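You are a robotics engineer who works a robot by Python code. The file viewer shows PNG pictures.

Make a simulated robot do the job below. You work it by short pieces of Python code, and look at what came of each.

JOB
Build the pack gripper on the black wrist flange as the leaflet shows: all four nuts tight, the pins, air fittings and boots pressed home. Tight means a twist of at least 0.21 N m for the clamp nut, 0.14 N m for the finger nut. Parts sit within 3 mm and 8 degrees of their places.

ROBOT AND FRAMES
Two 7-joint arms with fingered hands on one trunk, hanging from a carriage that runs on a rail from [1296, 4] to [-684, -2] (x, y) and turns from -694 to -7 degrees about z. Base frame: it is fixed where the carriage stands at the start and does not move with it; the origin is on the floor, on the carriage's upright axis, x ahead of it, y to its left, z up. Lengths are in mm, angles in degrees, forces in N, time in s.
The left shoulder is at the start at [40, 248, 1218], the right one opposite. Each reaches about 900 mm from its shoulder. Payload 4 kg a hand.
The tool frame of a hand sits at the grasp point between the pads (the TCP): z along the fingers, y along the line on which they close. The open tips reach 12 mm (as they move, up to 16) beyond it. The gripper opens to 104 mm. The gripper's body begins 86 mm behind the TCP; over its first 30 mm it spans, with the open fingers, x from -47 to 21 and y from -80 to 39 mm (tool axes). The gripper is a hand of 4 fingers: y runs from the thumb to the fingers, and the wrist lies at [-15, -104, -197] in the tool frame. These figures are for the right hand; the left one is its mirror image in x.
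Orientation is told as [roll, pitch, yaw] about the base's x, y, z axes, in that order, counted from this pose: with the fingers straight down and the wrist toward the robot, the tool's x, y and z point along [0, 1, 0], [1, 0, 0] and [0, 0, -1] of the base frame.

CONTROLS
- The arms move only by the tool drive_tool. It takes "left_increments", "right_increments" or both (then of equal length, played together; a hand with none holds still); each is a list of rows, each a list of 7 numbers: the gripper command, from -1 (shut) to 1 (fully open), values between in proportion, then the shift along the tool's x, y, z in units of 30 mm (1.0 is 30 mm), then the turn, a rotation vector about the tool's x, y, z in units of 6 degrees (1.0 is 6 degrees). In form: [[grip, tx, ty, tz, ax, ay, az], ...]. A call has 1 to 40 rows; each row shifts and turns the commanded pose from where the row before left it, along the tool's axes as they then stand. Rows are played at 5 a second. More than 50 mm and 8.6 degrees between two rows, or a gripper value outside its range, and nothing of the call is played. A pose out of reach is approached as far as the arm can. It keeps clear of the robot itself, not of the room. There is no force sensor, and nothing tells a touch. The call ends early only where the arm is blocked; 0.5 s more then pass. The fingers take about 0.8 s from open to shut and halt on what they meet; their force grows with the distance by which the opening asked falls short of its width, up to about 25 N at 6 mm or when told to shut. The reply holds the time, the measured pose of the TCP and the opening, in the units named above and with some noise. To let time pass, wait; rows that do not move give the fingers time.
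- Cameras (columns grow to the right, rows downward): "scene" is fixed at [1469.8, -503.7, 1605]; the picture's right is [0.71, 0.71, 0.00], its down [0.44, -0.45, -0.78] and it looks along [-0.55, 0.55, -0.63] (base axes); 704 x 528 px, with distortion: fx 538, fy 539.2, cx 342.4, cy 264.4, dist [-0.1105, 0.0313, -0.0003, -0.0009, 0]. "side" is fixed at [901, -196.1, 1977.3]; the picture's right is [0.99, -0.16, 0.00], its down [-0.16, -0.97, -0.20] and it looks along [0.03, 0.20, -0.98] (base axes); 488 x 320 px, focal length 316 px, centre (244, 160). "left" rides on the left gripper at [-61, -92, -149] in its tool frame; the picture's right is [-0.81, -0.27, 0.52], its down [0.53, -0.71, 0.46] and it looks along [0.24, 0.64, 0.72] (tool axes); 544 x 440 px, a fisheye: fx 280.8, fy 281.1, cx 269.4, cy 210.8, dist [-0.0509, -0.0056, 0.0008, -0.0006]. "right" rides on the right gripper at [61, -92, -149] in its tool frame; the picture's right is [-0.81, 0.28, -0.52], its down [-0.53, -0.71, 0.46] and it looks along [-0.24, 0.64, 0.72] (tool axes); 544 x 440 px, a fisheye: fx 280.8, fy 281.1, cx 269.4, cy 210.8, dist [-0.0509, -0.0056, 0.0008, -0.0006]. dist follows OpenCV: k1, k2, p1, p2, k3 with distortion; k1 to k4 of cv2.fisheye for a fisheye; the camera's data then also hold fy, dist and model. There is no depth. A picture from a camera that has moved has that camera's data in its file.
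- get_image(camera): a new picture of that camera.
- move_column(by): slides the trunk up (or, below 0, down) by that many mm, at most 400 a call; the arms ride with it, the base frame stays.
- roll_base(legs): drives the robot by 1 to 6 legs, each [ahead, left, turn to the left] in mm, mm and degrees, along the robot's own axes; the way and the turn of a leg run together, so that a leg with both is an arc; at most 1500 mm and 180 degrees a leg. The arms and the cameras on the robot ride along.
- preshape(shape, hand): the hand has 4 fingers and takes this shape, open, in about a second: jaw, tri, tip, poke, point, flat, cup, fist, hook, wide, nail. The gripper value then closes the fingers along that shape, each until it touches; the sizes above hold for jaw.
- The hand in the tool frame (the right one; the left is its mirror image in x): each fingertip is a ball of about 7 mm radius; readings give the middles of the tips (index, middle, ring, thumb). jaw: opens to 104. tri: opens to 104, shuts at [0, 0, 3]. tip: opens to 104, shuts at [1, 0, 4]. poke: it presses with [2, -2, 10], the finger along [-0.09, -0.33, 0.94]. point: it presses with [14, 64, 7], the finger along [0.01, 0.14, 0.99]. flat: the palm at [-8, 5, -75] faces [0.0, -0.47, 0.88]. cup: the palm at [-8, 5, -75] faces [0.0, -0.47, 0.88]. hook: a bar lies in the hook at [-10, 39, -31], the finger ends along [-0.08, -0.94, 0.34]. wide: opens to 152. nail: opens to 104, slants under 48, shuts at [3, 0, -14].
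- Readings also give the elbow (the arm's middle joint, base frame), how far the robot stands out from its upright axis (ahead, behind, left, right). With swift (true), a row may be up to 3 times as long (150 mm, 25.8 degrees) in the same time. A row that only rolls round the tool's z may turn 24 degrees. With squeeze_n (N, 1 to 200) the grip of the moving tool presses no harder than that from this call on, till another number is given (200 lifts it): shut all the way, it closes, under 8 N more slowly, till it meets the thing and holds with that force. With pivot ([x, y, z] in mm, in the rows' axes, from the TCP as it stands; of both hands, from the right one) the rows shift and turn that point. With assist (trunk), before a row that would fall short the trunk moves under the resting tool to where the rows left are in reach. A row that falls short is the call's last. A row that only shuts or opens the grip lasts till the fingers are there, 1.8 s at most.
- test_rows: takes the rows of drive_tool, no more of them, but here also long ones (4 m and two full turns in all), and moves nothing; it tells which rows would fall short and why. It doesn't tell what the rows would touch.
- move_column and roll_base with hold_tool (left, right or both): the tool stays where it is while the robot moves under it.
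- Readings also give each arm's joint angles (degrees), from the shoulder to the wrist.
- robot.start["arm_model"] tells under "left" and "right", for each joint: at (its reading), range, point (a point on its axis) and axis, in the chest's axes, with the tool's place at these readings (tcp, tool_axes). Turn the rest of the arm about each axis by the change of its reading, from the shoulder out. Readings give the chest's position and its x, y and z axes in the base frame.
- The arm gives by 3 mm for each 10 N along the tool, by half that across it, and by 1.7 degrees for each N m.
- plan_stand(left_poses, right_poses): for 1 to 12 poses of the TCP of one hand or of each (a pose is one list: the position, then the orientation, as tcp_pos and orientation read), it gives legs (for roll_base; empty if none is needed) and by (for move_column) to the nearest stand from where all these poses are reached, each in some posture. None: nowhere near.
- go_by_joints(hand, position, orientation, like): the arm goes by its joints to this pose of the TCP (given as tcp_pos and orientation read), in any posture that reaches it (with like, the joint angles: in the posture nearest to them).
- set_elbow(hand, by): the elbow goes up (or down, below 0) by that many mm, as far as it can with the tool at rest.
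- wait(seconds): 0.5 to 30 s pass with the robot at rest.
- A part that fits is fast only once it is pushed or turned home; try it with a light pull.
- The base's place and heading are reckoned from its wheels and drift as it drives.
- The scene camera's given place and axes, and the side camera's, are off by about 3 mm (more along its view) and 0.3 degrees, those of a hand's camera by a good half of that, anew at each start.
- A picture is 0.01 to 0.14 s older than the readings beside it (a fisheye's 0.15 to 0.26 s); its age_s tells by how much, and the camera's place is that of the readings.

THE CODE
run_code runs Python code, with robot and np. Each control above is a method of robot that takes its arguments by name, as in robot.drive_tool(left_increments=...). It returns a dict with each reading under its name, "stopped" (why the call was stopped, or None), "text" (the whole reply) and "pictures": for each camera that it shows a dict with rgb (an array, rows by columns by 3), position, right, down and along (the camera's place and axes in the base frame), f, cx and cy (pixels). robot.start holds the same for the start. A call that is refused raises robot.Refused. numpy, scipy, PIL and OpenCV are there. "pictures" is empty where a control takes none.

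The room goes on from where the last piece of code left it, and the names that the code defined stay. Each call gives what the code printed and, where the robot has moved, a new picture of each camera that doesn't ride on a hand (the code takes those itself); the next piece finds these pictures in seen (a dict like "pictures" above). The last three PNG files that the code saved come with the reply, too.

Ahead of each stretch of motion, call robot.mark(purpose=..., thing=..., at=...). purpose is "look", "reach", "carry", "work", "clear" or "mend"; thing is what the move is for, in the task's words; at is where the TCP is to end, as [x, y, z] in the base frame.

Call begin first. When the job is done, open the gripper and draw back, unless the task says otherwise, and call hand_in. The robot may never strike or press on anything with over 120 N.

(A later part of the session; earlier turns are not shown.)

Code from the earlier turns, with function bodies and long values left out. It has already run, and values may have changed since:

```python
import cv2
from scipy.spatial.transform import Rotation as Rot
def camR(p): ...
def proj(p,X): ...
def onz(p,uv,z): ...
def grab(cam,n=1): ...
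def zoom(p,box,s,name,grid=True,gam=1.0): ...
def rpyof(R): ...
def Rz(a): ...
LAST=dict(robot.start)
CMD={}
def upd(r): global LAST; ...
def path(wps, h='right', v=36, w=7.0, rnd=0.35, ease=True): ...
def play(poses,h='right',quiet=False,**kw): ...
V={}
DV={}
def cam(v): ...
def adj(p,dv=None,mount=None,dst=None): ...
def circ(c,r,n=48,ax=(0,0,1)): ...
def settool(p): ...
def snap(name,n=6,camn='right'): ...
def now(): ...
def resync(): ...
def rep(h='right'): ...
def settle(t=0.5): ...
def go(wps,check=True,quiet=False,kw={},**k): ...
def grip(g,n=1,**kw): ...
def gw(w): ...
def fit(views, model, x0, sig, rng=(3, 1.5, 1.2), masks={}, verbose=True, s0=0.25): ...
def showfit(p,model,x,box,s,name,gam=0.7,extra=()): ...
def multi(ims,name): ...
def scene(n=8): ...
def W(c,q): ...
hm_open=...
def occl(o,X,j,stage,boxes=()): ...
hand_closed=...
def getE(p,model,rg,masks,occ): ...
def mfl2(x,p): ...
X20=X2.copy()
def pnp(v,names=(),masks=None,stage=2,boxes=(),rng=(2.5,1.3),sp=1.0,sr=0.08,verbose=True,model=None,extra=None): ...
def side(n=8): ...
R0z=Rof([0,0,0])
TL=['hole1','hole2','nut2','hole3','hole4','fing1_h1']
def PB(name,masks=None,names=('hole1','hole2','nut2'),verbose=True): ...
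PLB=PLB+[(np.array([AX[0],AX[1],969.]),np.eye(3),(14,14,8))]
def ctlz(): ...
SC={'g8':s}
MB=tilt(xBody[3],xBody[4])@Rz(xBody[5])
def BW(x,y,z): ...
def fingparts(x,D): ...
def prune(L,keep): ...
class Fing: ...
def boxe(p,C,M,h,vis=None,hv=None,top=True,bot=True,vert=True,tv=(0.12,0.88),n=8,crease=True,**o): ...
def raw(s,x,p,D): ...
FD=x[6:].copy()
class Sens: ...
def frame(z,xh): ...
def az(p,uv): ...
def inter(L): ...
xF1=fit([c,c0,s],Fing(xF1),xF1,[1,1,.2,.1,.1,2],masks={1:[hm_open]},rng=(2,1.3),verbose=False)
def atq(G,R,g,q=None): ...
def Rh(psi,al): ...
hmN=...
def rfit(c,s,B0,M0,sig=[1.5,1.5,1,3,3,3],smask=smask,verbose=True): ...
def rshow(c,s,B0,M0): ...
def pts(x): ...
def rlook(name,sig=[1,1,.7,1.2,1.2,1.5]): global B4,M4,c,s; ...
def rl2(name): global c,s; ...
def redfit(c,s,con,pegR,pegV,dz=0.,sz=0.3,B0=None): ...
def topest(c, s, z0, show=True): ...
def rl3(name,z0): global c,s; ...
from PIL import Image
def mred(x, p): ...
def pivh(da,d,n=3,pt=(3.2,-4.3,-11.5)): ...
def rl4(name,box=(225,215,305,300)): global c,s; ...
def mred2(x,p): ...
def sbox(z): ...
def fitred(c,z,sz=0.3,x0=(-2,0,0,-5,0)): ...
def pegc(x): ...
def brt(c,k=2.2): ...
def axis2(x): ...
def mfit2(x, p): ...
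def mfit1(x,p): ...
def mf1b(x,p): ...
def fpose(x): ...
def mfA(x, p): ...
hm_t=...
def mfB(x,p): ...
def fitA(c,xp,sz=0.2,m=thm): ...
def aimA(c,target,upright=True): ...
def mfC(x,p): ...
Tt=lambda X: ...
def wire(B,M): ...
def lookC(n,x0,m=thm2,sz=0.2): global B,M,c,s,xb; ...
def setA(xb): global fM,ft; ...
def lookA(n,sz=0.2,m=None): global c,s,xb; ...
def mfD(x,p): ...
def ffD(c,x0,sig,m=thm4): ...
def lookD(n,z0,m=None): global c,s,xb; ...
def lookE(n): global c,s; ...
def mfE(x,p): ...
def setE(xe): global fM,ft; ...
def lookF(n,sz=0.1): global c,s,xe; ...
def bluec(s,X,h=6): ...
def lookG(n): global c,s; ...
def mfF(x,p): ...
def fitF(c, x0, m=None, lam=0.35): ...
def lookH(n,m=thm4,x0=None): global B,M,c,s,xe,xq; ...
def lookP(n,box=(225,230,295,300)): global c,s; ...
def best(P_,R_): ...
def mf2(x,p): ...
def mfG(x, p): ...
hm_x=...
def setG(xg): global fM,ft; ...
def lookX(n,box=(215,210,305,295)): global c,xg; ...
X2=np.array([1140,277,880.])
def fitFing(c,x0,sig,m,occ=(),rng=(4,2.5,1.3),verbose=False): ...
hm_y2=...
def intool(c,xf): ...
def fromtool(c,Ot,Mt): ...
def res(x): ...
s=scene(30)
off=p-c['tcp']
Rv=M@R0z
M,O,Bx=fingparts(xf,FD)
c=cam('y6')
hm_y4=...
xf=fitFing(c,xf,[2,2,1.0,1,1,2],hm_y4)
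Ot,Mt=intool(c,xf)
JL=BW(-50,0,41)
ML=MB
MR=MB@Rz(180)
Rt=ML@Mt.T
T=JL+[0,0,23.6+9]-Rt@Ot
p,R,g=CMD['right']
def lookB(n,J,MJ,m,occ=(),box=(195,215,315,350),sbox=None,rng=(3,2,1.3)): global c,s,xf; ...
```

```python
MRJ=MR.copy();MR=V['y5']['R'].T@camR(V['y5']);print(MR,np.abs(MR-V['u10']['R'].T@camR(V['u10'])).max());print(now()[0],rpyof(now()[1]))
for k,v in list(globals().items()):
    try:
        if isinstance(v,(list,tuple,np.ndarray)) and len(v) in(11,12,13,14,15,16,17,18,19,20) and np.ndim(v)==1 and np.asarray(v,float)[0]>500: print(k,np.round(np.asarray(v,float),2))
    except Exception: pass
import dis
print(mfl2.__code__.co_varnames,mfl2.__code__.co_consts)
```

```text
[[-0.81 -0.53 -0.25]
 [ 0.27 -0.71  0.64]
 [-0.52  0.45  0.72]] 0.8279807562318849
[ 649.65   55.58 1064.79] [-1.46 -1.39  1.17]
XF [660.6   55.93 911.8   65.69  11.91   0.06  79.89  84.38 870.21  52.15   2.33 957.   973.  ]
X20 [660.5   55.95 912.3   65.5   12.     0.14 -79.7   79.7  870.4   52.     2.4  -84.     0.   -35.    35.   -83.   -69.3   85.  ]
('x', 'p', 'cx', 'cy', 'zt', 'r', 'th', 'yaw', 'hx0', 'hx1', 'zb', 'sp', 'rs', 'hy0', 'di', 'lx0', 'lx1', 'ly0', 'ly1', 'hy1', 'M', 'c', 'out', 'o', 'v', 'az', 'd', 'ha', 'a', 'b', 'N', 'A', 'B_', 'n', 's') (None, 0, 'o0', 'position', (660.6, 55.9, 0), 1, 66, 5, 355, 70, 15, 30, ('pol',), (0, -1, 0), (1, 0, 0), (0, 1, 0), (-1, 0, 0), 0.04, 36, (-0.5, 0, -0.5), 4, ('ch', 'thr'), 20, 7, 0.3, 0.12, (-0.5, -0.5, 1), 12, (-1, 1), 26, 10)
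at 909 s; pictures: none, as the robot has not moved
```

```python
for n in ('u10','u20','v5','x5','y5','t1','q6'): print(n,np.round(np.abs(MR-V[n]['R'].T@camR(V[n])).max(),4))
print(list(V.keys()))
print(type(PLB),len(PLB),PLB[:2]);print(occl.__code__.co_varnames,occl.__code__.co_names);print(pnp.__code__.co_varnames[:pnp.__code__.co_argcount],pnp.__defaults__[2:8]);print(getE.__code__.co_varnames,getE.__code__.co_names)
```

```text
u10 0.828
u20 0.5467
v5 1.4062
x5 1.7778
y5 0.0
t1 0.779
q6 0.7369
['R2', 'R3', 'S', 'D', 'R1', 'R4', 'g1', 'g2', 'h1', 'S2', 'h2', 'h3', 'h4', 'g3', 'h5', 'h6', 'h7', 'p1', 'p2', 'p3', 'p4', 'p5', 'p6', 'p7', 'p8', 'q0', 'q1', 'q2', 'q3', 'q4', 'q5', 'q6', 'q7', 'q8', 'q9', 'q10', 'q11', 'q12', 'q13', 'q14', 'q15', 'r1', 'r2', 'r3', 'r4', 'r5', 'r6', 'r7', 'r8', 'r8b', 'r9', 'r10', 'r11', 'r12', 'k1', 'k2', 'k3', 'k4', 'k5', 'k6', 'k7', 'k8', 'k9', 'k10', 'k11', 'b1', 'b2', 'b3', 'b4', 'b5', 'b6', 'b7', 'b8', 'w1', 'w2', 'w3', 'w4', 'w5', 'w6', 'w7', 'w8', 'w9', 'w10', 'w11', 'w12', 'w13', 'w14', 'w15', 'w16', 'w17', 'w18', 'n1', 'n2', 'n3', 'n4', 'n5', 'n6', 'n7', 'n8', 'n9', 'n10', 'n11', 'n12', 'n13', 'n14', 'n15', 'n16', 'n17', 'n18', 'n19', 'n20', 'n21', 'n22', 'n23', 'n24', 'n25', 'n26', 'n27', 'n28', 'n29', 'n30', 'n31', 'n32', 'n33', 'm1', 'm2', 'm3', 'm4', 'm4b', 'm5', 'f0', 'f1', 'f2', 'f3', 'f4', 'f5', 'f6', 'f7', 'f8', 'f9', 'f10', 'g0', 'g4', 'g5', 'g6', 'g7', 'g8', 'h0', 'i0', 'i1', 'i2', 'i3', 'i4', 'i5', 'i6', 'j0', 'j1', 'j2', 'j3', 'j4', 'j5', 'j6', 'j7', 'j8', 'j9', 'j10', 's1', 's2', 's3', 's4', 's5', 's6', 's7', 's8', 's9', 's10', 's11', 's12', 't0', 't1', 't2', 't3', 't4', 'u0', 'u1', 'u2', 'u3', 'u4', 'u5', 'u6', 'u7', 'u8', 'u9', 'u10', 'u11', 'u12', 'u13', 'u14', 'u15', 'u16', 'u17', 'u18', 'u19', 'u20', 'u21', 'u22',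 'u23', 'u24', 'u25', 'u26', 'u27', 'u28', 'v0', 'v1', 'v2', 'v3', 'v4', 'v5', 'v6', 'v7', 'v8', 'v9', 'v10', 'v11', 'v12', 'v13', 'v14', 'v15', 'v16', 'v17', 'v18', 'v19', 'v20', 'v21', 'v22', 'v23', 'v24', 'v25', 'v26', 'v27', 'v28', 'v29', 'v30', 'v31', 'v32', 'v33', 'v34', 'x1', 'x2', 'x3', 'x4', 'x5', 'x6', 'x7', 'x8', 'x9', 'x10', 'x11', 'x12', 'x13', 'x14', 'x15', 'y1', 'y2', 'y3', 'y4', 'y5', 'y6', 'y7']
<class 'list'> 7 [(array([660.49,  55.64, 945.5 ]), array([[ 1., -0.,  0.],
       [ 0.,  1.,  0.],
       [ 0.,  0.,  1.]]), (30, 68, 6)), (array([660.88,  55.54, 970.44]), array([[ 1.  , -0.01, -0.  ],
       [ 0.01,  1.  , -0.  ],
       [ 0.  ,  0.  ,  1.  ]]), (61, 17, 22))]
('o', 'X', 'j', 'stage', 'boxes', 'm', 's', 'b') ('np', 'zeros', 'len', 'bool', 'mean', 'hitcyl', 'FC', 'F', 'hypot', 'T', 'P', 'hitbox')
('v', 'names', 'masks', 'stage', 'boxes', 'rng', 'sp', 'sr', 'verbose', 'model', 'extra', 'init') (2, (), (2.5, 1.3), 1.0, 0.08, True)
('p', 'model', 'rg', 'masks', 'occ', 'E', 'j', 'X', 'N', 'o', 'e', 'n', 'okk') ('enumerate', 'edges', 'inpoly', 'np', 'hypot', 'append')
at 909 s; pictures: none, as the robot has not moved
```

```python
def show(f): print(f.__name__,' '.join(str(i.argrepr) if i.argrepr else i.opname for i in dis.get_instructions(f) if i.opname not in('RESUME','PUSH_NULL','CACHE')))
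show(settool);show(camR);show(adj);show(occl)
for n in ('u10','v5','x5','y5'): print(n,np.round(V[n]['R'].T@camR(V[n]),3).tolist())
```

```text
settool camR + NULL p CALL T MR T @ p 'R' STORE_SUBSCR np linalg svd + NULL|self p 'R' BINARY_SUBSCR CALL UNPACK_SEQUENCE u_, _ vt, u_ vt @ p 'R' STORE_SUBSCR p 'position' BINARY_SUBSCR p 'R' BINARY_SUBSCR MC @ - p 'tcp' STORE_SUBSCR None
camR np array + NULL|self p 'right' BINARY_SUBSCR p 'down' BINARY_SUBSCR p 'along' BINARY_SUBSCR BUILD_LIST CALL RETURN_VALUE
adj dict + NULL p CALL q camR + NULL p CALL T Rc np array + NULL|self p 'position' BINARY_SUBSCR float CALL o 'tcp' p CONTAINS_OP hand hand TO_BOOL to L3 mount to L1 MOUNT to L2 mount m o, Rc m None 3 BINARY_SLICE @ + o, Rc rv + NULL m 3 None BINARY_SLICE CALL @ Rc np array + NULL|self p 'tcp' BINARY_SUBSCR float CALL c, p 'R' BINARY_SUBSCR Rt to L4 o copy + NULL|self CALL c np eye + NULL|self 3 CALL Rt dv to L5 rv + NULL dv 3 None BINARY_SLICE CALL M, c M, o c - @ + dv None 3 BINARY_SLICE + o, M Rc @ Rc, c dv None 3 BINARY_SLICE + c, M Rt @ Rt dst to L6 DST get + NULL|self p get + NULL|self 'stand' CALL None CALL to L7 dst ds ds to L8 np array + NULL|self BUILD_LIST (700, 0, 0.0) LIST_EXTEND CALL piv Rz + NULL ds 2 BINARY_SUBSCR CALL M np array + NULL|self ds 0 BINARY_SUBSCR ds 1 BINARY_SUBSCR 0 BUILD_LIST CALL t, piv M, o piv - @ + t + o, M Rc @ Rc, piv M, c piv - @ + t + c, M Rt @ Rt hand TO_BOOL to L9 c, q 'tcp' STORE_SUBSCR Rt, q 'R' STORE_SUBSCR o, q 'position' STORE_SUBSCR Rc T UNPACK_SEQUENCE q 'right' STORE_SUBSCR q 'down' STORE_SUBSCR q 'along' STORE_SUBSCR q RETURN_VALUE
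occl np zeros + NULL|self len + NULL X CALL bool CALL m X None None BUILD_SLICE 2 BUILD_TUPLE BINARY_SUBSCR mean + NULL|self CALL 880 bool(<) to L1 m hitcyl + NULL o, X FC 68.5 898 913 CALL |= m stage 1 bool(>=) to L2 m hitcyl + NULL o, X F + NULL 0 52 0 CALL 11 912 941 CALL np hypot X None None BUILD_SLICE None 2 BUILD_SLICE BUILD_TUPLE BINARY_SUBSCR F + NULL 0 52 0 CALL None 2 BINARY_SLICE - T CALL_FUNCTION_EX 8 < | |= m stage 2 bool(>=) to L3 m hitcyl + NULL o, X F + NULL 0 -52 0 CALL 11 912 941 CALL np hypot X None None BUILD_SLICE None 2 BUILD_SLICE BUILD_TUPLE BINARY_SUBSCR F + NULL 0 -52 0 CALL None 2 BINARY_SLICE - T CALL_FUNCTION_EX 8 < | |= m (-1, 1) GET_ITER to L6 s np hypot X None None BUILD_SLICE None 2 BUILD_SLICE BUILD_TUPLE BINARY_SUBSCR mean + NULL|self 0 CALL F + NULL 0 s 52 * 0 CALL None 2 BINARY_SLICE - CALL_FUNCTION_EX 8 bool(>) to L5 to L4 m hitcyl + NULL o, X F + NULL 0 s 52 * 0 CALL 6 915 975 CALL |= m to L4 END_FOR POP_TOP stage 7 bool(<) to L7 m hitcyl + NULL o, X P 'nut1' BINARY_SUBSCR 15 860 877 CALL |= m boxes GET_ITER to L9 b, m hitbox + NULL o, X BUILD_LIST b LIST_EXTEND INTRINSIC_LIST_TO_TUPLE CALL_FUNCTION_EX |= m to L8 END_FOR POP_TOP m RETURN_VALUE
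u10 [[0.0, 0.193, -0.981], [0.305, -0.934, -0.184], [-0.952, -0.299, -0.059]]
v5 [[-0.882, -0.47, -0.034], [0.327, -0.558, -0.762], [0.339, -0.683, 0.646]]
x5 [[0.969, -0.067, -0.238], [-0.246, -0.192, -0.95], [0.018, 0.979, -0.203]]
y5 [[-0.809, -0.534, -0.247], [0.275, -0.714, 0.644], [-0.52, 0.453, 0.724]]
at 909 s; pictures: none, as the robot has not moved
```

```python
MR=V['y5']['R'].T@camR(V['y5']).T
for n in ('u10','v5','x5','q6'): print(n,np.round(np.abs(MR-V[n]['R'].T@camR(V[n]).T).max(),5))
print(now()[0],rpyof(now()[1]),LAST['right_tcp_pos'])
ks=['v0','v1','v4','v10','v25','x5','x12','u10','u19','s5','s10','j3','j8','i2','n15','n22','n27','w10','w17','b5','q10','q13','p8']
ks=[k for k in ks if k in DV]
def mfl_o(x,p):
    out=[]
    key=tuple(np.round(p['position'],1))
    if key not in KK: KK[key]=[~occl(p['position'],q[0],2,PLB) for q in mfl2(X2,dict(p,o0=p['position']))]
    return prune(mfl2(x,dict(p,o0=p['position'])),KK[key])
X2=np.array(X20,float);vs=[cam(k) for k in ks];mk={i:[hm_open,hand_closed] for i in range(len(vs))}
for it in range(2):
    KK={};X2=fit(vs,mfl_o,X2,np.r_[[1,1,1,1,1,0.5],[2]*12],rng=(2.5,1.5,1.2),masks=mk,verbose=False);print(np.round(X2,2))
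for n,m in (('v4',hm_t),('x12',hm_t),('u19',hmN),('x8',hm_x)):
    old=DV[n].copy();PB(n,masks=[m],names=(),verbose=False);print(n,np.round(DV[n]-old,2));DV[n]=old
```

```text
u10 6e-05
v5 8e-05
x5 0.00012
q6 5e-05
[ 649.43   55.07 1064.87] [-1.62 -1.34  1.1 ] [648.4, 53.2, 1064.1]
Traceback (most recent call last):
  File "code403", line 13, in <module>
    KK={};X2=fit(vs,mfl_o,X2,np.r_[[1,1,1,1,1,0.5],[2]*12],rng=(2.5,1.5,1.2),masks=mk,verbose=False);print(np.round(X2,2))
             ~~~^^^^^^^^^^^^^^^^^^^^^^^^^^^^^^^^^^^^^^^^^^^^^^^^^^^^^^^^^^^^^^^^^^^^^^^^^^^^^^^^^^^^
  File "code33", line 26, in fit
    for X,N,o in model(x,p):
                 ~~~~~^^^^^
  File "code403", line 9, in mfl_o
    if key not in KK: KK[key]=[~occl(p['position'],q[0],2,PLB) for q in mfl2(X2,dict(p,o0=p['position']))]
                                ~~~~^^^^^^^^^^^^^^^^^^^^^^^^^^
  File "code49", line 30, in occl
    if stage>=1: m|=hitcyl(o,X,F(0,52,0),11,912,941)|(np.hypot(*(X[:,:2]-F(0,52,0)[:2]).T)<8)
       ^^^^^^^^
TypeError: '>=' not supported between instances of 'list' and 'int'
at 909 s; pictures: none, as the robot has not moved
```

```python
def mfl_o(x,p):
    key=tuple(np.round(p['position'],1))
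    if key not in KK: KK[key]=[~occl(p['position'],q[0],j,2,PLB) for j,q in enumerate(mfl2(X2,dict(p,o0=p['position'])))]
    return prune(mfl2(x,dict(p,o0=p['position'])),KK[key])
X2=np.array(X20,float)
for it in range(2):
    KK={};X2=fit(vs,mfl_o,X2,np.r_[[1,1,1,1,1,0.5],[2]*12],rng=(2.5,1.5,1.2),masks=mk,verbose=False);print(np.round(X2,2))
for n,m in (('v4',hm_t),('x12',hm_t),('u19',hmN),('x8',hm_x),('v25',hm_t)):
    old=DV[n].copy();PB(n,masks=[m],names=(),verbose=False);print(n,np.round(DV[n]-old,2));DV[n]=old
s=scene(30);sd=side() if callable(side) else None
multi([zoom(s,(385,275,485,365),6,'b.png',gam=0.8),zoom(sd,(250,85,320,165),7,'b.png',gam=0.8)],'b.png')
print(V['y6']['tips'],V['y6']['cmd'][0]);zoom(cam('y6'),(195,215,325,355),6,'c.png',gam=0.7);
```

```text
[660.46  55.7  912.68  65.51  12.28   0.19 -79.56  79.94 870.03  52.     2.4  -83.5   -0.14 -34.99  35.11 -82.77 -68.99  85.32]
[660.46  55.7  912.7   65.51  12.31   0.19 -79.56  79.94 870.03  52.     2.4  -83.5   -0.14 -34.99  35.11 -82.76 -68.99  85.32]
v4 [-0.04 -0.01  0.02  0.   -0.03 -0.02]
x12 [-0.   -0.01 -0.04 -0.   -0.02 -0.02]
u19 [ 0.02 -0.01 -0.08 -0.01  0.01 -0.01]
x8 [-1.89  0.07  0.01 -0.03 -0.02 -0.04]
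v25 [-0.04 -0.07  0.03 -0.   -0.02 -0.  ]
[[8.9, 7.7, 3.4], [-7.4, 5.6, 4.0], [-25.1, -6.2, -64.3], [0.0, -11.1, 2.1]] [1150.73  210.42  916.1 ]
at 909 s; pictures: b.png, c.png
```

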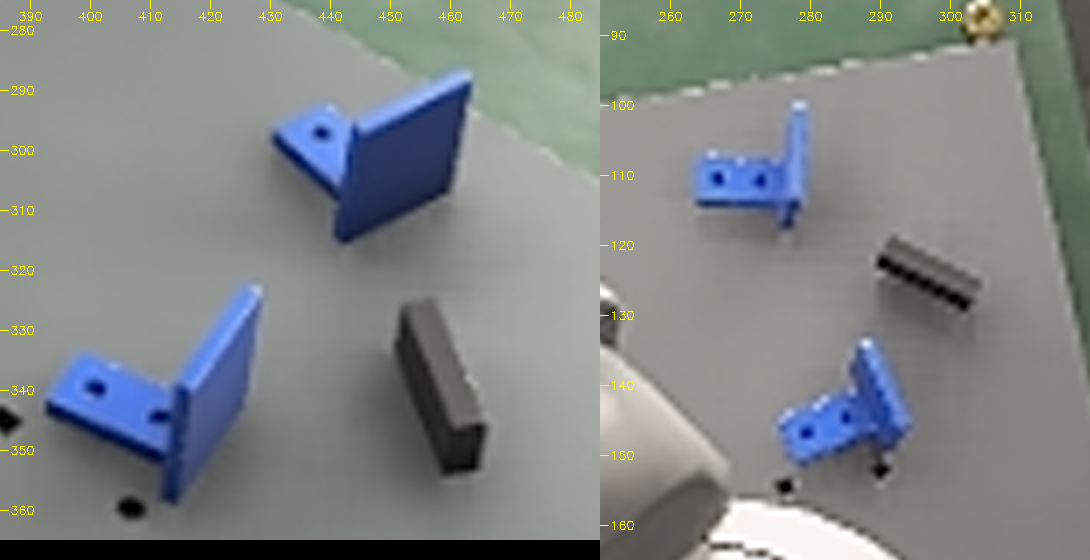

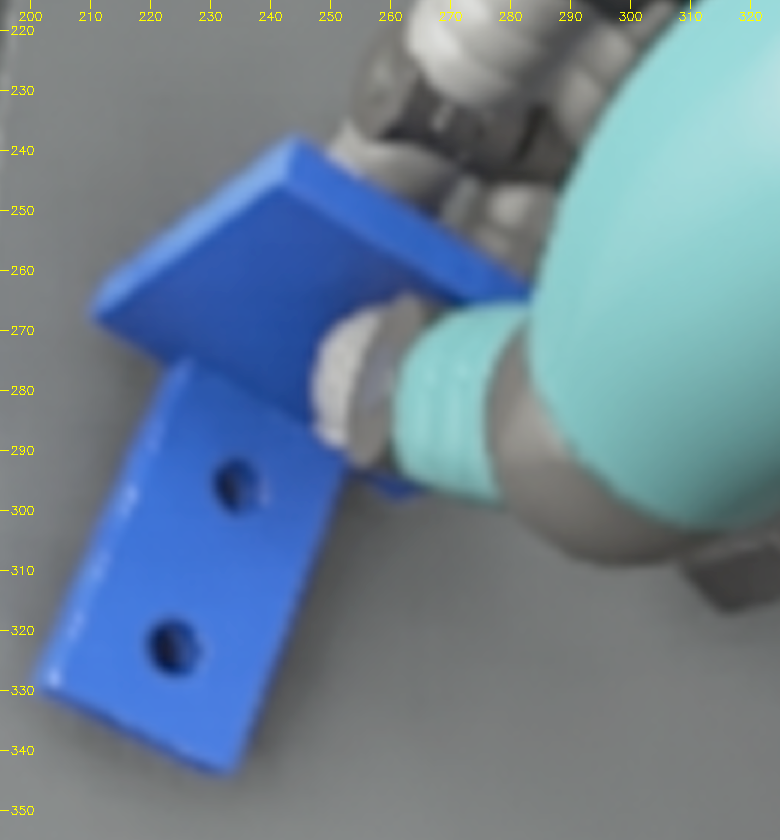

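```python
import inspect
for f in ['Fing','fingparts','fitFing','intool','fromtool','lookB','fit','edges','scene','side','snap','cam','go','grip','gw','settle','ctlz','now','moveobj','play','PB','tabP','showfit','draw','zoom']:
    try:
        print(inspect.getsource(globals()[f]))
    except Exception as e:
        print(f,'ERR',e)
print(CMD['right'][0],rpyof(CMD['right'][1]),CMD['right'][2])
print(FD,xF1)
print(list(TL.keys()) if hasattr(TL,'keys') else TL)
```

```text
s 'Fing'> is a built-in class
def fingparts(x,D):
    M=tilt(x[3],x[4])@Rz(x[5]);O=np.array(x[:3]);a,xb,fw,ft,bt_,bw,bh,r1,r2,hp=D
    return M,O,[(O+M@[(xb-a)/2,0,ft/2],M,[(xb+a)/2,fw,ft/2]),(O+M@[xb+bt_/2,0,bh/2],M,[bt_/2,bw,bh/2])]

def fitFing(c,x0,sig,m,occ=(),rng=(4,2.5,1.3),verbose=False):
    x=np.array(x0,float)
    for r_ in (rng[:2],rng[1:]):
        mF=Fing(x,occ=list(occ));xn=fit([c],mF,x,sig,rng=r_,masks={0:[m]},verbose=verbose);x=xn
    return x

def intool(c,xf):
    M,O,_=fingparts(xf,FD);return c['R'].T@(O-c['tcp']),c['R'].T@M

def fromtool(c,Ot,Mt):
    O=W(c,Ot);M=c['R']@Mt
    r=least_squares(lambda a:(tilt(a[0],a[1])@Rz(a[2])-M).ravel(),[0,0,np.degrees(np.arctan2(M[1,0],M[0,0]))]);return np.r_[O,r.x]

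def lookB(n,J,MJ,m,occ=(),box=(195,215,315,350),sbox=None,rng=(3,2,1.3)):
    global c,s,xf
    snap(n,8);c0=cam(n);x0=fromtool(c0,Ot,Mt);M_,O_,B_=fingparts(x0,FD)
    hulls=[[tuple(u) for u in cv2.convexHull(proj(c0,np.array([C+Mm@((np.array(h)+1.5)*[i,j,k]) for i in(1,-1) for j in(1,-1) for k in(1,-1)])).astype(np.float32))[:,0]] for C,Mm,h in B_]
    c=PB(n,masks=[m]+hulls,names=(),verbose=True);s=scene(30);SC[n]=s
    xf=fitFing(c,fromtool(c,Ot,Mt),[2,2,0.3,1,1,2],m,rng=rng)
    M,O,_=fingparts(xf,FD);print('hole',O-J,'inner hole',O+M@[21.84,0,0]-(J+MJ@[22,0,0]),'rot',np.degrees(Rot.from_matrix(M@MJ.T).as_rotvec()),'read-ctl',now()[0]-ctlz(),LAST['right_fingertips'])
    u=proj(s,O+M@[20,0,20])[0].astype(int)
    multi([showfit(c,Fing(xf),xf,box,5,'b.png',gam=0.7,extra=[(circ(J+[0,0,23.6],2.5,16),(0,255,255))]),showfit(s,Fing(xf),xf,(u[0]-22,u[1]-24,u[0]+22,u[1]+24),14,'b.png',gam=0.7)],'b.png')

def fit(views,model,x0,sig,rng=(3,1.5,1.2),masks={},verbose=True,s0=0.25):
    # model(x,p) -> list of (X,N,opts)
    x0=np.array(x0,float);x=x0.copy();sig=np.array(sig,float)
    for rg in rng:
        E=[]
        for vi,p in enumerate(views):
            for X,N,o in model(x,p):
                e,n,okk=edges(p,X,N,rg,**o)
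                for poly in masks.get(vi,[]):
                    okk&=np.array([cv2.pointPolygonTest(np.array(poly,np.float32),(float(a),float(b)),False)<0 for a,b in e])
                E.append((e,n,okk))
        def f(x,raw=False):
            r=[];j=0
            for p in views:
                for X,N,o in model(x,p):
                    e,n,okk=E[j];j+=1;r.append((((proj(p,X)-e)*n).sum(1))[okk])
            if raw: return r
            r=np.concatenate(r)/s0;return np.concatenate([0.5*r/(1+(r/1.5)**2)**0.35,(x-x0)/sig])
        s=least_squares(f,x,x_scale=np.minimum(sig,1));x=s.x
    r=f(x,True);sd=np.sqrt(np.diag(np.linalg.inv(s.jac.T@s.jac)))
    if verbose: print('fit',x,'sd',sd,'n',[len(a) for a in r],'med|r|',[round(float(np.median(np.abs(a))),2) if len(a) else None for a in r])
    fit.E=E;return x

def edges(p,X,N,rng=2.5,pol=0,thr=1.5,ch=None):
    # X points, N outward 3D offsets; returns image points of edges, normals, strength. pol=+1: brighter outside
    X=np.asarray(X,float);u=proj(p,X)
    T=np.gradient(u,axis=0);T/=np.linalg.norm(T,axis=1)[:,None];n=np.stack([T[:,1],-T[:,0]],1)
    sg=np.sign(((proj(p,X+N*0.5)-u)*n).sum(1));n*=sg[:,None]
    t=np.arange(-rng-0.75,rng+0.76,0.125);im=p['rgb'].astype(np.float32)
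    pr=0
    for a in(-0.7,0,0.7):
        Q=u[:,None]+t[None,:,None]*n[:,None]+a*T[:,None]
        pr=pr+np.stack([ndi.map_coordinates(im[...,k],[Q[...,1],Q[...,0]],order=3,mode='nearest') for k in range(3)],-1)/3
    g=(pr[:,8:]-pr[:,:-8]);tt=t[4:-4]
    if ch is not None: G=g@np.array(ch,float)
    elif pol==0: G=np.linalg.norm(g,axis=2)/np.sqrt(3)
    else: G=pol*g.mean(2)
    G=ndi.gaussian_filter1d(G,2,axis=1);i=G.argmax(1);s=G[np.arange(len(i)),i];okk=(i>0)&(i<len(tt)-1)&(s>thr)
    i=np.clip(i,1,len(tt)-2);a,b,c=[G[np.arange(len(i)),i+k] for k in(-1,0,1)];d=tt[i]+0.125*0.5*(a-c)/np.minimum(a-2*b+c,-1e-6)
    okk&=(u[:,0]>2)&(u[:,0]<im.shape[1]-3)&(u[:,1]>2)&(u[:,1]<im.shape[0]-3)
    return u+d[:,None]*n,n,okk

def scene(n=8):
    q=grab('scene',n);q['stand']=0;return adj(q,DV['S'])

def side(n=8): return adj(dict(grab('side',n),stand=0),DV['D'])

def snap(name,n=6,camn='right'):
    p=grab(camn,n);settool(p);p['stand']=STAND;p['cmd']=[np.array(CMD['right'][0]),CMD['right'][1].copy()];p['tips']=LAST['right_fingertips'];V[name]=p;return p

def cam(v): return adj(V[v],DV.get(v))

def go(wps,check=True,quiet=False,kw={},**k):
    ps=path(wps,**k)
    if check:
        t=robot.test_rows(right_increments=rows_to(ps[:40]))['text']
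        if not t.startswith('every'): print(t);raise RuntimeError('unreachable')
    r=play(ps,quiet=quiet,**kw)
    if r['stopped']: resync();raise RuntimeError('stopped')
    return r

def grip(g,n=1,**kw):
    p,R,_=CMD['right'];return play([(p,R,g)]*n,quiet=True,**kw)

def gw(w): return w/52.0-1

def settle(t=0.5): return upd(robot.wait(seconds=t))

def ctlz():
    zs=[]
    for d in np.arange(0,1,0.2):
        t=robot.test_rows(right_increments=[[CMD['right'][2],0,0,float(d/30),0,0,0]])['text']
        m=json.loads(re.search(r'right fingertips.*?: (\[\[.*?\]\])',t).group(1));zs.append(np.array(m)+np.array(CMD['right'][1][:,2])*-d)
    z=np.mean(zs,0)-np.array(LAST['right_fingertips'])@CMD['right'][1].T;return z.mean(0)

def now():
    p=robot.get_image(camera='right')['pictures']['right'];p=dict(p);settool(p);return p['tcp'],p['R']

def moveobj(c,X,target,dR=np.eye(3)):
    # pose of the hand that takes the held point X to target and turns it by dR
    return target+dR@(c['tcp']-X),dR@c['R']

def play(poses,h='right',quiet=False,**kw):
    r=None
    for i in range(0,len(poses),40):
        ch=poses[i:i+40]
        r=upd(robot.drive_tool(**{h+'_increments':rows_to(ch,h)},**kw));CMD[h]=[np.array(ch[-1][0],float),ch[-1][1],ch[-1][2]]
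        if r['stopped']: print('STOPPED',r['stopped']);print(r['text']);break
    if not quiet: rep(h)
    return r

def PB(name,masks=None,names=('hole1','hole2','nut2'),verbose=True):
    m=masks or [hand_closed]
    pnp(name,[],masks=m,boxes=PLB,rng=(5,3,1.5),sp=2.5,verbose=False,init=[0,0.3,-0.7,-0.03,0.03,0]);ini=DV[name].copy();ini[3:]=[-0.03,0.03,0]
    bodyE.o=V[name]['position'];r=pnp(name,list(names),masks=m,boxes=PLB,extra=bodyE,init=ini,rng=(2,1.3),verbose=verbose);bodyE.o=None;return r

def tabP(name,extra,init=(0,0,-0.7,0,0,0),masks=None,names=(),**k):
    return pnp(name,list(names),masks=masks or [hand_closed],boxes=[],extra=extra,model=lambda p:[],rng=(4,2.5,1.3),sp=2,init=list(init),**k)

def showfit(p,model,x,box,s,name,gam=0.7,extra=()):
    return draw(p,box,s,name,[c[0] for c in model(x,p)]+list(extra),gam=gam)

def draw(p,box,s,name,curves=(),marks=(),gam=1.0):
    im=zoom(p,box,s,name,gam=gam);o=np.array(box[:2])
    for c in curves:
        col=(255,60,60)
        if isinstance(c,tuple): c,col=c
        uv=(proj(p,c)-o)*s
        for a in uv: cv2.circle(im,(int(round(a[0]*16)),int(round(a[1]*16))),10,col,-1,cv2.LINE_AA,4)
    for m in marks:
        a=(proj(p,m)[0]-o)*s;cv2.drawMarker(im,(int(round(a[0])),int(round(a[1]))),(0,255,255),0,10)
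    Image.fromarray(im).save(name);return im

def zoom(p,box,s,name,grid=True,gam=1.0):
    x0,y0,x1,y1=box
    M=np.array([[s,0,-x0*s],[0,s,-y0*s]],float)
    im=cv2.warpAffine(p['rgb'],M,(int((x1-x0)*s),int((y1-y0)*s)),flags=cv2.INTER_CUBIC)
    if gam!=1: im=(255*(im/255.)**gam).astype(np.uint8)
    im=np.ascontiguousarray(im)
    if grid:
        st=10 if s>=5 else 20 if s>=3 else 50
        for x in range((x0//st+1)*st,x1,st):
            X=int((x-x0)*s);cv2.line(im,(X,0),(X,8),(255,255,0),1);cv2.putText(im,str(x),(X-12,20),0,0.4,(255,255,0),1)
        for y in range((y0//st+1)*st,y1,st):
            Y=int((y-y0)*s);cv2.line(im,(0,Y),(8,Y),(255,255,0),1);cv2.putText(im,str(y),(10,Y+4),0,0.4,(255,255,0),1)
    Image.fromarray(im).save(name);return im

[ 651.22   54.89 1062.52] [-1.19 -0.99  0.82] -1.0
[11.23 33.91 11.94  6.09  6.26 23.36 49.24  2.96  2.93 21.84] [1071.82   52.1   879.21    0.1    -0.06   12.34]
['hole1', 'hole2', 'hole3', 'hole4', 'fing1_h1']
at 909 s; pictures: none, as the robot has not moved
```

```python
s=scene(30);d=side(30)
print(onz(s,[438.5,297],879.2+6.1),onz(s,[444,296],928.4),onz(s,[463,287],928.4),onz(d,[267,110.5],885.3),onz(d,[273,110.8],885.3))
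a=zoom(s,(370,260,500,370),7,'a.png',gam=0.8)
b=zoom(d,(235,80,325,190),8,'b.png',gam=0.8)
Image.fromarray(s['rgb']).save('c.png')
```

```text
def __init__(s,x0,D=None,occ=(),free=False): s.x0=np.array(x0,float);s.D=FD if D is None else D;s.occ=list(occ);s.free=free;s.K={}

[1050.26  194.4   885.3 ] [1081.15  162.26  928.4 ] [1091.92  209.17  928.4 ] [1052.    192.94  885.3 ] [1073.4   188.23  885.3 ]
at 909 s; pictures: a.png, b.png, c.png
```

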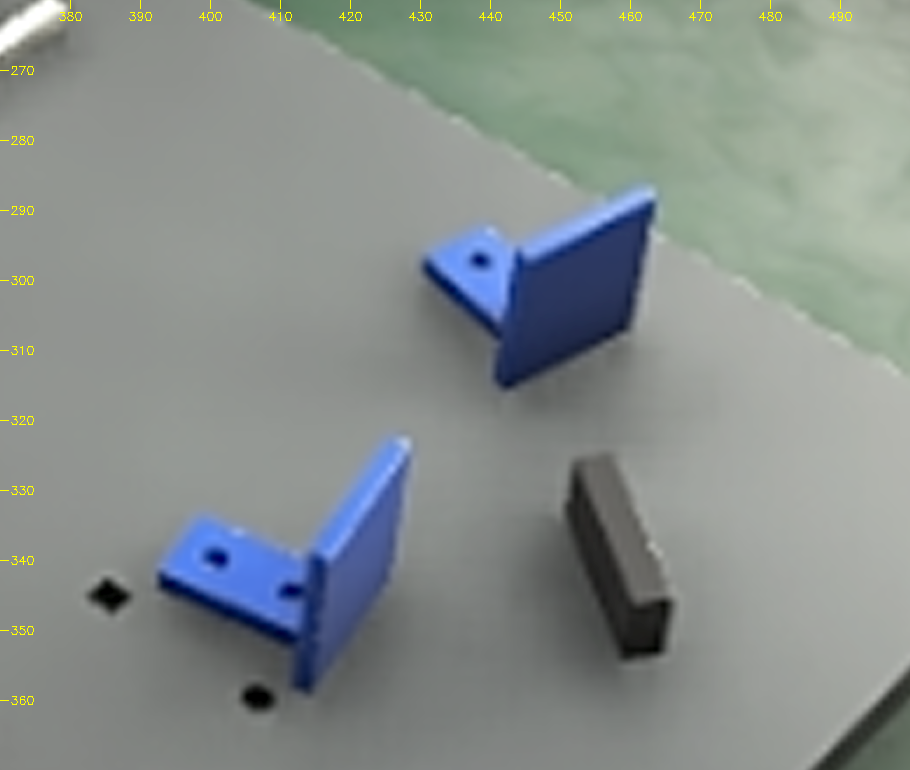

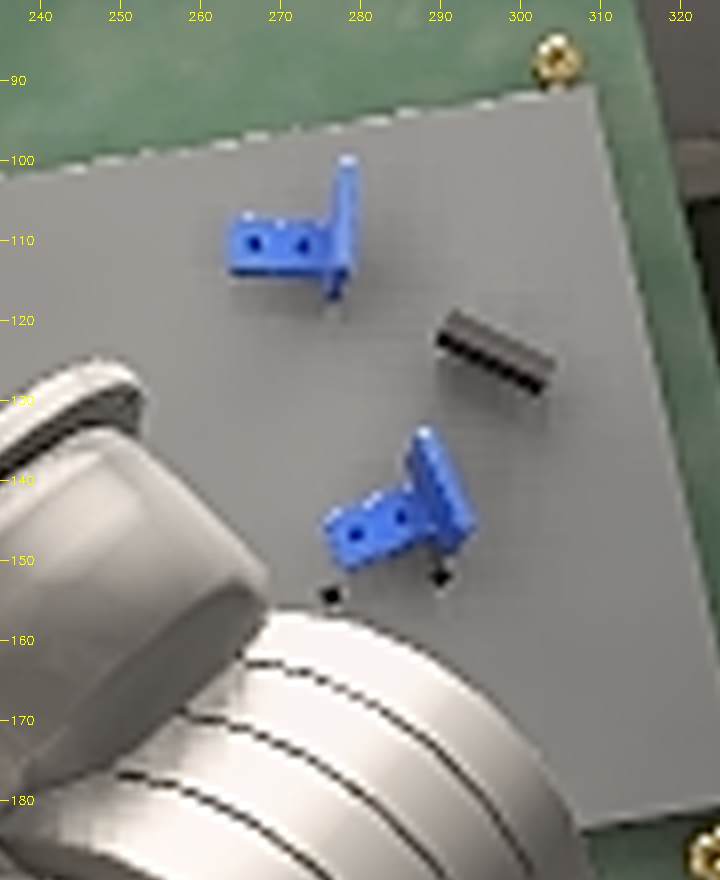

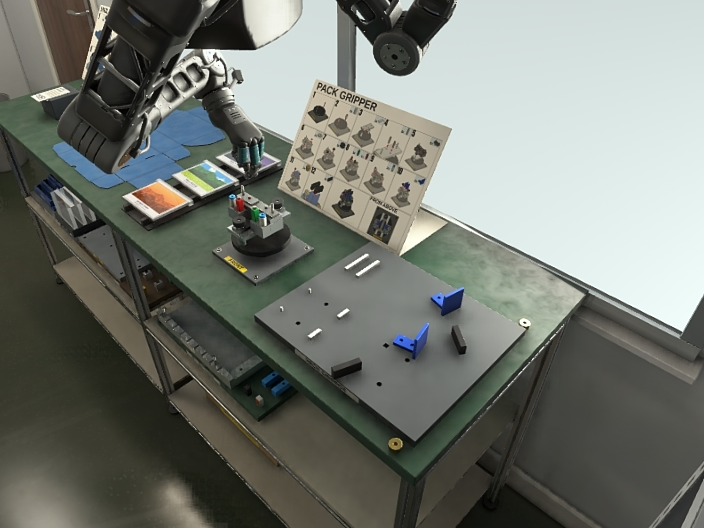

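```python
x=np.array([1051,193.5,879.2,0,0,-12.7])
for r_ in ((3,2),(2,1.3)):
    x=fit([s,d],Fing(x),x,[3,3,0.3,0.3,0.3,5],rng=r_)
xF2=x.copy()
x=xF1.copy()
for r_ in ((2,1.3),):
    x=fit([s,d],Fing(x),x,[3,3,0.3,0.3,0.3,5],rng=r_)
print(x-xF1)
multi([showfit(s,Fing(xF2),xF2,(420,275,475,325),12,'a.png'),showfit(d,Fing(xF2),xF2,(255,95,290,125),20,'a.png')],'a.png')
import inspect
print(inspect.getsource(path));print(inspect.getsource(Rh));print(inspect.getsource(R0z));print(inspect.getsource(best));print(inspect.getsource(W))
print(Ot,Mt)
print(LAST['text'])
```

```text
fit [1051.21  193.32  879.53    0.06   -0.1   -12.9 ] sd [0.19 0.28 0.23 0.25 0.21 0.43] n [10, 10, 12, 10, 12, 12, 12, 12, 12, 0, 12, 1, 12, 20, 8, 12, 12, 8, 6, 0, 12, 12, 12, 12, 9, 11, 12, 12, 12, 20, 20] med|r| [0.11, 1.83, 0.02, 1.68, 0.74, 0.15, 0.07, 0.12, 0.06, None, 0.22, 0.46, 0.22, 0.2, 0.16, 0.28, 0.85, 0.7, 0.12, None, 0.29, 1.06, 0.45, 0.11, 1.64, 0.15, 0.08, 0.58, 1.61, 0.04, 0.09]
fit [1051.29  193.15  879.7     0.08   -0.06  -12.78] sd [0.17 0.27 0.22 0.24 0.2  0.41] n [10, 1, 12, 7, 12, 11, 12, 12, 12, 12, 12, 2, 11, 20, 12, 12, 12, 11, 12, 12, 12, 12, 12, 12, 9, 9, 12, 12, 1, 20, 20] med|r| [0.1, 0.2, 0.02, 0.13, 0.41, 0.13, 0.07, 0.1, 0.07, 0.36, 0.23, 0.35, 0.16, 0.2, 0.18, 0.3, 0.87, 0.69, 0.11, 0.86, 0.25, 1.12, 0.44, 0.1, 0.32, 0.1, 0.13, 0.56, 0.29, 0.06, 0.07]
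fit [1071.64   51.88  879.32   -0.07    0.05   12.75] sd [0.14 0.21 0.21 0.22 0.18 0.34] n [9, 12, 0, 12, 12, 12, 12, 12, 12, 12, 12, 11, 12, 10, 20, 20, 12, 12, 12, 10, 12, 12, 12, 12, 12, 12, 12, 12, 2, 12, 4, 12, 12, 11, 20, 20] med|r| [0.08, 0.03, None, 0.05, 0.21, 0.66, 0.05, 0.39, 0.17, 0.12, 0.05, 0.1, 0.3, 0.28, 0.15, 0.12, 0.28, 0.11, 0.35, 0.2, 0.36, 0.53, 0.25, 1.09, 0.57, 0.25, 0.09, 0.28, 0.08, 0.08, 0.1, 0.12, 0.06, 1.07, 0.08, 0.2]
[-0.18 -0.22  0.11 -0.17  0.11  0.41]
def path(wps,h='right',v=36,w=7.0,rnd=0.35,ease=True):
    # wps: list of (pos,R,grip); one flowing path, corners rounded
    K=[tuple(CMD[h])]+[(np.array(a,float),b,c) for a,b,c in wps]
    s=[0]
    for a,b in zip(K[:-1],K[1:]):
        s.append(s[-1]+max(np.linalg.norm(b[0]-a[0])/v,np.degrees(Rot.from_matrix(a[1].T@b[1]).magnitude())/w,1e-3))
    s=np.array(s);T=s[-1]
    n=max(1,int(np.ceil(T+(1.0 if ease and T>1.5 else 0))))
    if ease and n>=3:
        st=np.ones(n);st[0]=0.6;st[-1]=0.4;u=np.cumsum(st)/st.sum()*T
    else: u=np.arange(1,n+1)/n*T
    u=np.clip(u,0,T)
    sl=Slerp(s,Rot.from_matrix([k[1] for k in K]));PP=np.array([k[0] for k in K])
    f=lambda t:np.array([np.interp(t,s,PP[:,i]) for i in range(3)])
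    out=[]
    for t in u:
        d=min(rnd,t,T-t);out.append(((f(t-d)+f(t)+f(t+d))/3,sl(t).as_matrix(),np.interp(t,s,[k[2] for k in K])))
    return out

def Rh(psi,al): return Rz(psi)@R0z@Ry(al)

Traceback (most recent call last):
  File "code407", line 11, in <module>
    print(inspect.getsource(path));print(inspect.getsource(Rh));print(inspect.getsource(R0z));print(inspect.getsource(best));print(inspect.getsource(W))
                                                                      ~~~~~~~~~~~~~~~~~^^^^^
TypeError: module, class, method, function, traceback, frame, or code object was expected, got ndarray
at 909 s; pictures: a.png
```

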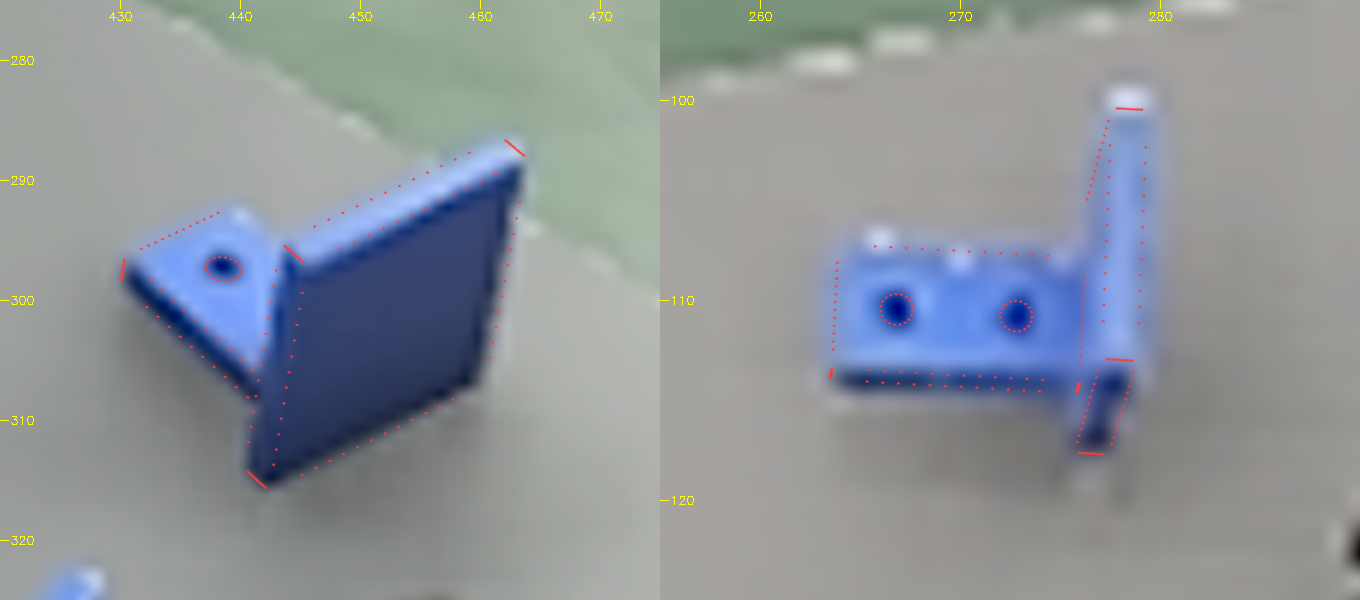

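```python
ks=list(V.keys())[-10:]
for k in ks: print(k,V[k]['tcp'].round(1),V[k]['cmd'][0].round(1),rpyof(V[k]['R']).round(1),V[k]['tips'])
print(Ot,Mt);print(LAST['text'])
multi([zoom(V[k],(170,170,370,370),2.3,'a.png',gam=0.7) for k in ks[-6:-3]],'a.png')
multi([zoom(V[k],(170,170,370,370),2.3,'b.png',gam=0.7) for k in ks[-3:]],'b.png')
```

```text
x13 [ 713.2   28.1 1011.3] [ 714.2   29.7 1001.4] [-0.6 -0.1 45. ] [[8.0, 3.1, 4.6], [-9.2, 1.3, 2.8], [-25.1, -4.5, -65.8], [-0.1, -4.0, 1.7]]
x14 [ 711.5   28.  1001.4] [713.2  28.7 999.1] [-0.7 -0.  45.1] [[8.5, 7.9, 4.1], [-8.9, 8.2, 3.6], [-25.1, -7.1, -59.7], [0.1, -9.0, 3.0]]
x15 [ 710.8   27.8 1004.9] [ 713.2   28.7 1004.1] [-0.7  0.1 45.2] [[8.9, 8.5, 5.0], [-8.4, 8.6, 5.1], [-25.1, -6.5, -62.0], [0.1, -9.0, 3.0]]
y1 [1148.6  284.6  941.9] [1151.4  283.6  940.2] [  0.1  -5.9 -21.2] [[9.6, 23.6, 4.4], [-8.1, 23.9, 4.4], [-24.9, -7.4, -55.5], [-1.1, -24.9, 3.8]]
y2 [1152.6  284.7  909.6] [1154.8  284.5  907.6] [  0.2  -6.1 -21.4] [[8.9, 18.1, 4.1], [-8.4, 17.6, 4.3], [-24.8, -6.1, -54.8], [-0.1, -19.0, 3.3]]
y3 [1151.8  284.8  937.7] [1154.8  284.5  934.6] [  0.2  -6.  -21.2] [[8.6, 5.5, 4.3], [-8.4, 5.7, 3.9], [-25.7, -3.9, -65.6], [-0.4, -10.4, 3.0]]
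y4 [1153.4  216.3  931. ] [1154.8  216.5  927.6] [  0.2  -6.  -21.4] [[8.6, 5.5, 4.3], [-8.4, 5.7, 3.9], [-25.7, -3.9, -65.6], [-0.4, -10.4, 3.0]]
y5 [1148.8  211.7  918. ] [1150.7  210.4  916.1] [ -0.4  -0.5 -19.7] [[8.4, 16.8, 4.4], [-8.5, 16.5, 4.3], [-25.2, -6.6, -56.3], [-0.1, -17.9, 2.8]]
y6 [1148.7  211.8  918. ] [1150.7  210.4  916.1] [ -0.4  -0.5 -19.7] [[8.9, 7.7, 3.4], [-7.4, 5.6, 4.0], [-25.1, -6.2, -64.3], [0.0, -11.1, 2.1]]
y7 [ 732.8   85.8 1180.7] [ 651.2   54.9 1062.5] [-38.2 -26.9  39.6] [[9.0, 2.6, 4.1], [-9.3, 2.3, 2.7], [-25.3, -3.6, -64.9], [-0.2, -5.2, 2.2]]
[  1.38 -41.    37.79] [[-0.    1.   -0.02]
 [ 1.    0.    0.02]
 [ 0.02 -0.02 -1.  ]]
clock: 908.9
left_tcp_pos: [1140.8, 403.2, 1489.0]
left_orientation: [8.2, -35.5, 18.3]
left_grip_width: 103.5
left_shape: jaw
left_fingertips: [[-6.3, 57.7, 2.9], [11.0, 58.3, 4.9], [27.2, 60.3, 0.1], [0.3, -58.9, 2.2]]
left_joint angles: [33.4, 6.5, -23.4, 129.7, 1.2, -86.7, 11.3]
left_elbow: [778.0, 363.4, 1287.0]
right_tcp_pos: [648.4, 53.2, 1064.1]
right_orientation: [-1.7, -1.4, 1.0]
right_grip_width: 0.0
right_shape: tri
right_fingertips: [[9.0, 2.6, 4.1], [-9.3, 2.3, 2.7], [-25.3, -3.6, -64.9], [-0.2, -5.2, 2.2]]
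right_joint angles: [-38.8, -4.8, -84.7, 88.0, -72.5, -108.6, 114.6]
right_elbow: [737.2, -245.7, 1292.2]
trunk travel left (down, up): [-662.0, 101.0]
robot x, y, heading: [749.3, 3.9, 37.4]
stands out: [618.0, 232.0, 342.0, 309.0]
chest position: [750.3, 2.3, 1541.8]
chest axes: [[0.7946, 0.6072, 0.0], [-0.6072, 0.7946, 0.0], [0.0, 0.0, 1.0]]
at 909 s; pictures: a.png, b.png
```

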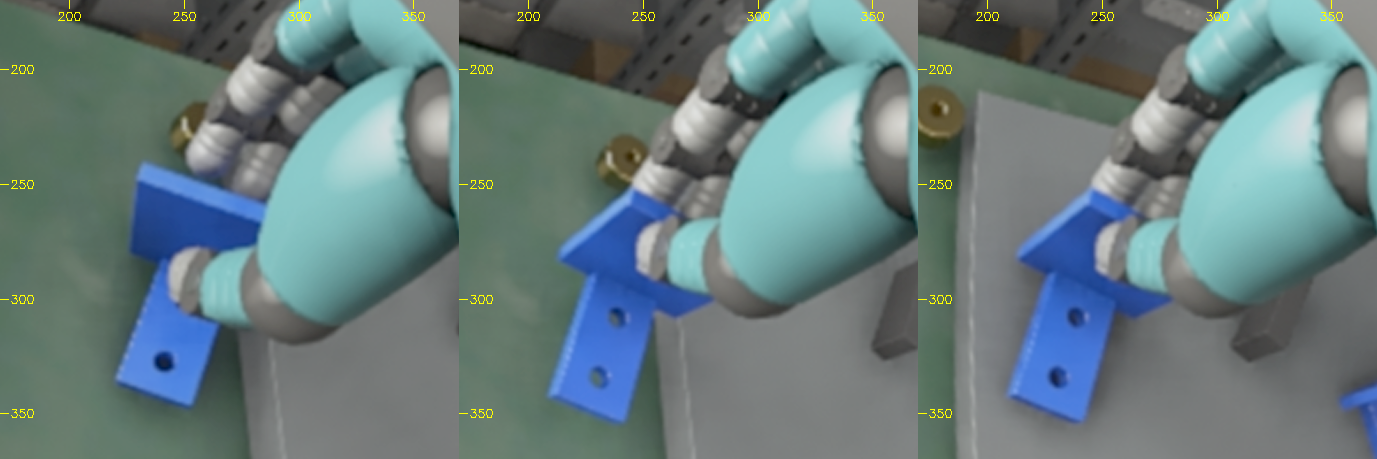

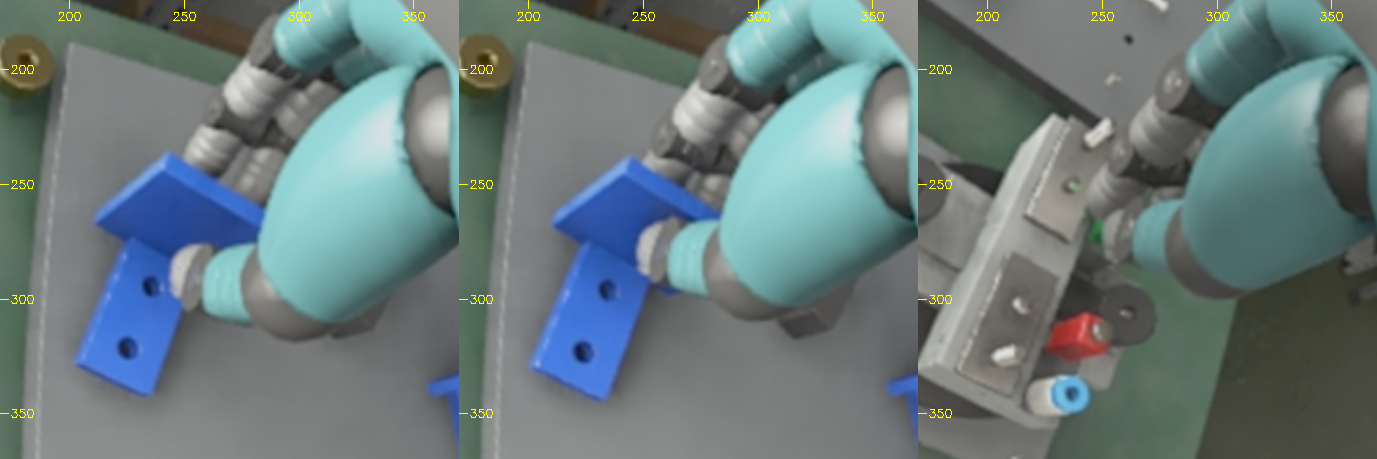

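```python
import linecache
xF2[2:5]=[879.2,0,0]
M,O,_=fingparts(xF2,FD);Rv=M@R0z;T=O+M@[37.04,0,31]-Rv@np.array([0,-1.5,3.5]);print(T,rpyof(Rv))
robot.mark(purpose='reach',thing='blue finger',at=[round(v) for v in T])
offc=np.array([2.0,-1.0,-1.5])
p,R,g=CMD['right']
go([(np.array([850,120,1060.]),Rh(-6,0),gw(22)),(T+offc+[-25,-8,85],Rv,gw(22)),(T+offc+[0,0,32],Rv,gw(22))],v=38,w=6,kw=dict(squeeze_n=200));settle(0.8);snap('z0',8);c=cam('z0')
xf=fitFing(c,xF2,[3,3,1.0,0.5,0.5,2],hm_y2,verbose=True);M,O,Bx=fingparts(xf,FD);print(xf,'grip point in tool',c['R'].T@(O+M@[37.04,0,31]-c['tcp']),np.round(c['R'].T@M,3),LAST['right_fingertips'])
showfit(c,Fing(xf),xf,(185,225,325,375),6,'b.png',gam=0.7);
```

```text
[1088.88  184.62  913.7 ] [  0.     0.   -12.78]
t 912.3 tcp [1087.61  184.16  944.91] rpy [ -0.55  -0.2  -12.64] err [-3.27  0.54  0.71] [-0.58 -0.08  0.14] w 20.2 q [-2.4, -0.5, -42.8, 84.5, -39.2, -86.8, 96.2] Lelb [777.6, 362.7, 1283.8] chest z 1540.2
  tips [[9.3, 18.0, 4.2], [-9.8, 18.1, 4.2], [-25.3, -7.6, -55.1], [0.5, -19.2, 2.8]]
fit [1048.42  194.83  878.18   -0.57    0.3   -12.15] sd [0.12 0.17 0.41 0.24 0.24 0.23] n [12, 12, 12, 12, 12, 12, 12, 12, 12, 8, 10, 0, 9, 7, 5, 12, 0, 20, 20] med|r| [1.45, 0.42, 0.22, 0.1, 0.04, 1.38, 0.04, 0.12, 0.79, 0.71, 2.08, None, 0.09, 0.16, 0.03, 0.15, None, 0.23, 0.27]
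fit [1048.46  194.78  878.06   -0.66    0.37  -12.15] sd [0.13 0.18 0.42 0.25 0.24 0.21] n [5, 12, 12, 12, 12, 3, 12, 12, 12, 5, 9, 0, 9, 7, 12, 12, 0, 20, 18] med|r| [0.91, 0.41, 0.28, 0.08, 0.06, 1.35, 0.04, 0.06, 0.75, 0.9, 0.91, None, 0.15, 0.19, 0.28, 0.2, None, 0.31, 0.22]
[1048.46  194.78  878.06   -0.66    0.37  -12.15] grip point in tool [ 3.03 -3.27 36.3 ] [[ 0.01  1.    0.  ]
 [ 1.   -0.01  0.01]
 [ 0.01  0.   -1.  ]] [[9.3, 18.0, 4.2], [-9.8, 18.1, 4.2], [-25.3, -7.6, -55.1], [0.5, -19.2, 2.8]]
at 913 s; pictures: scene, side, b.png
```

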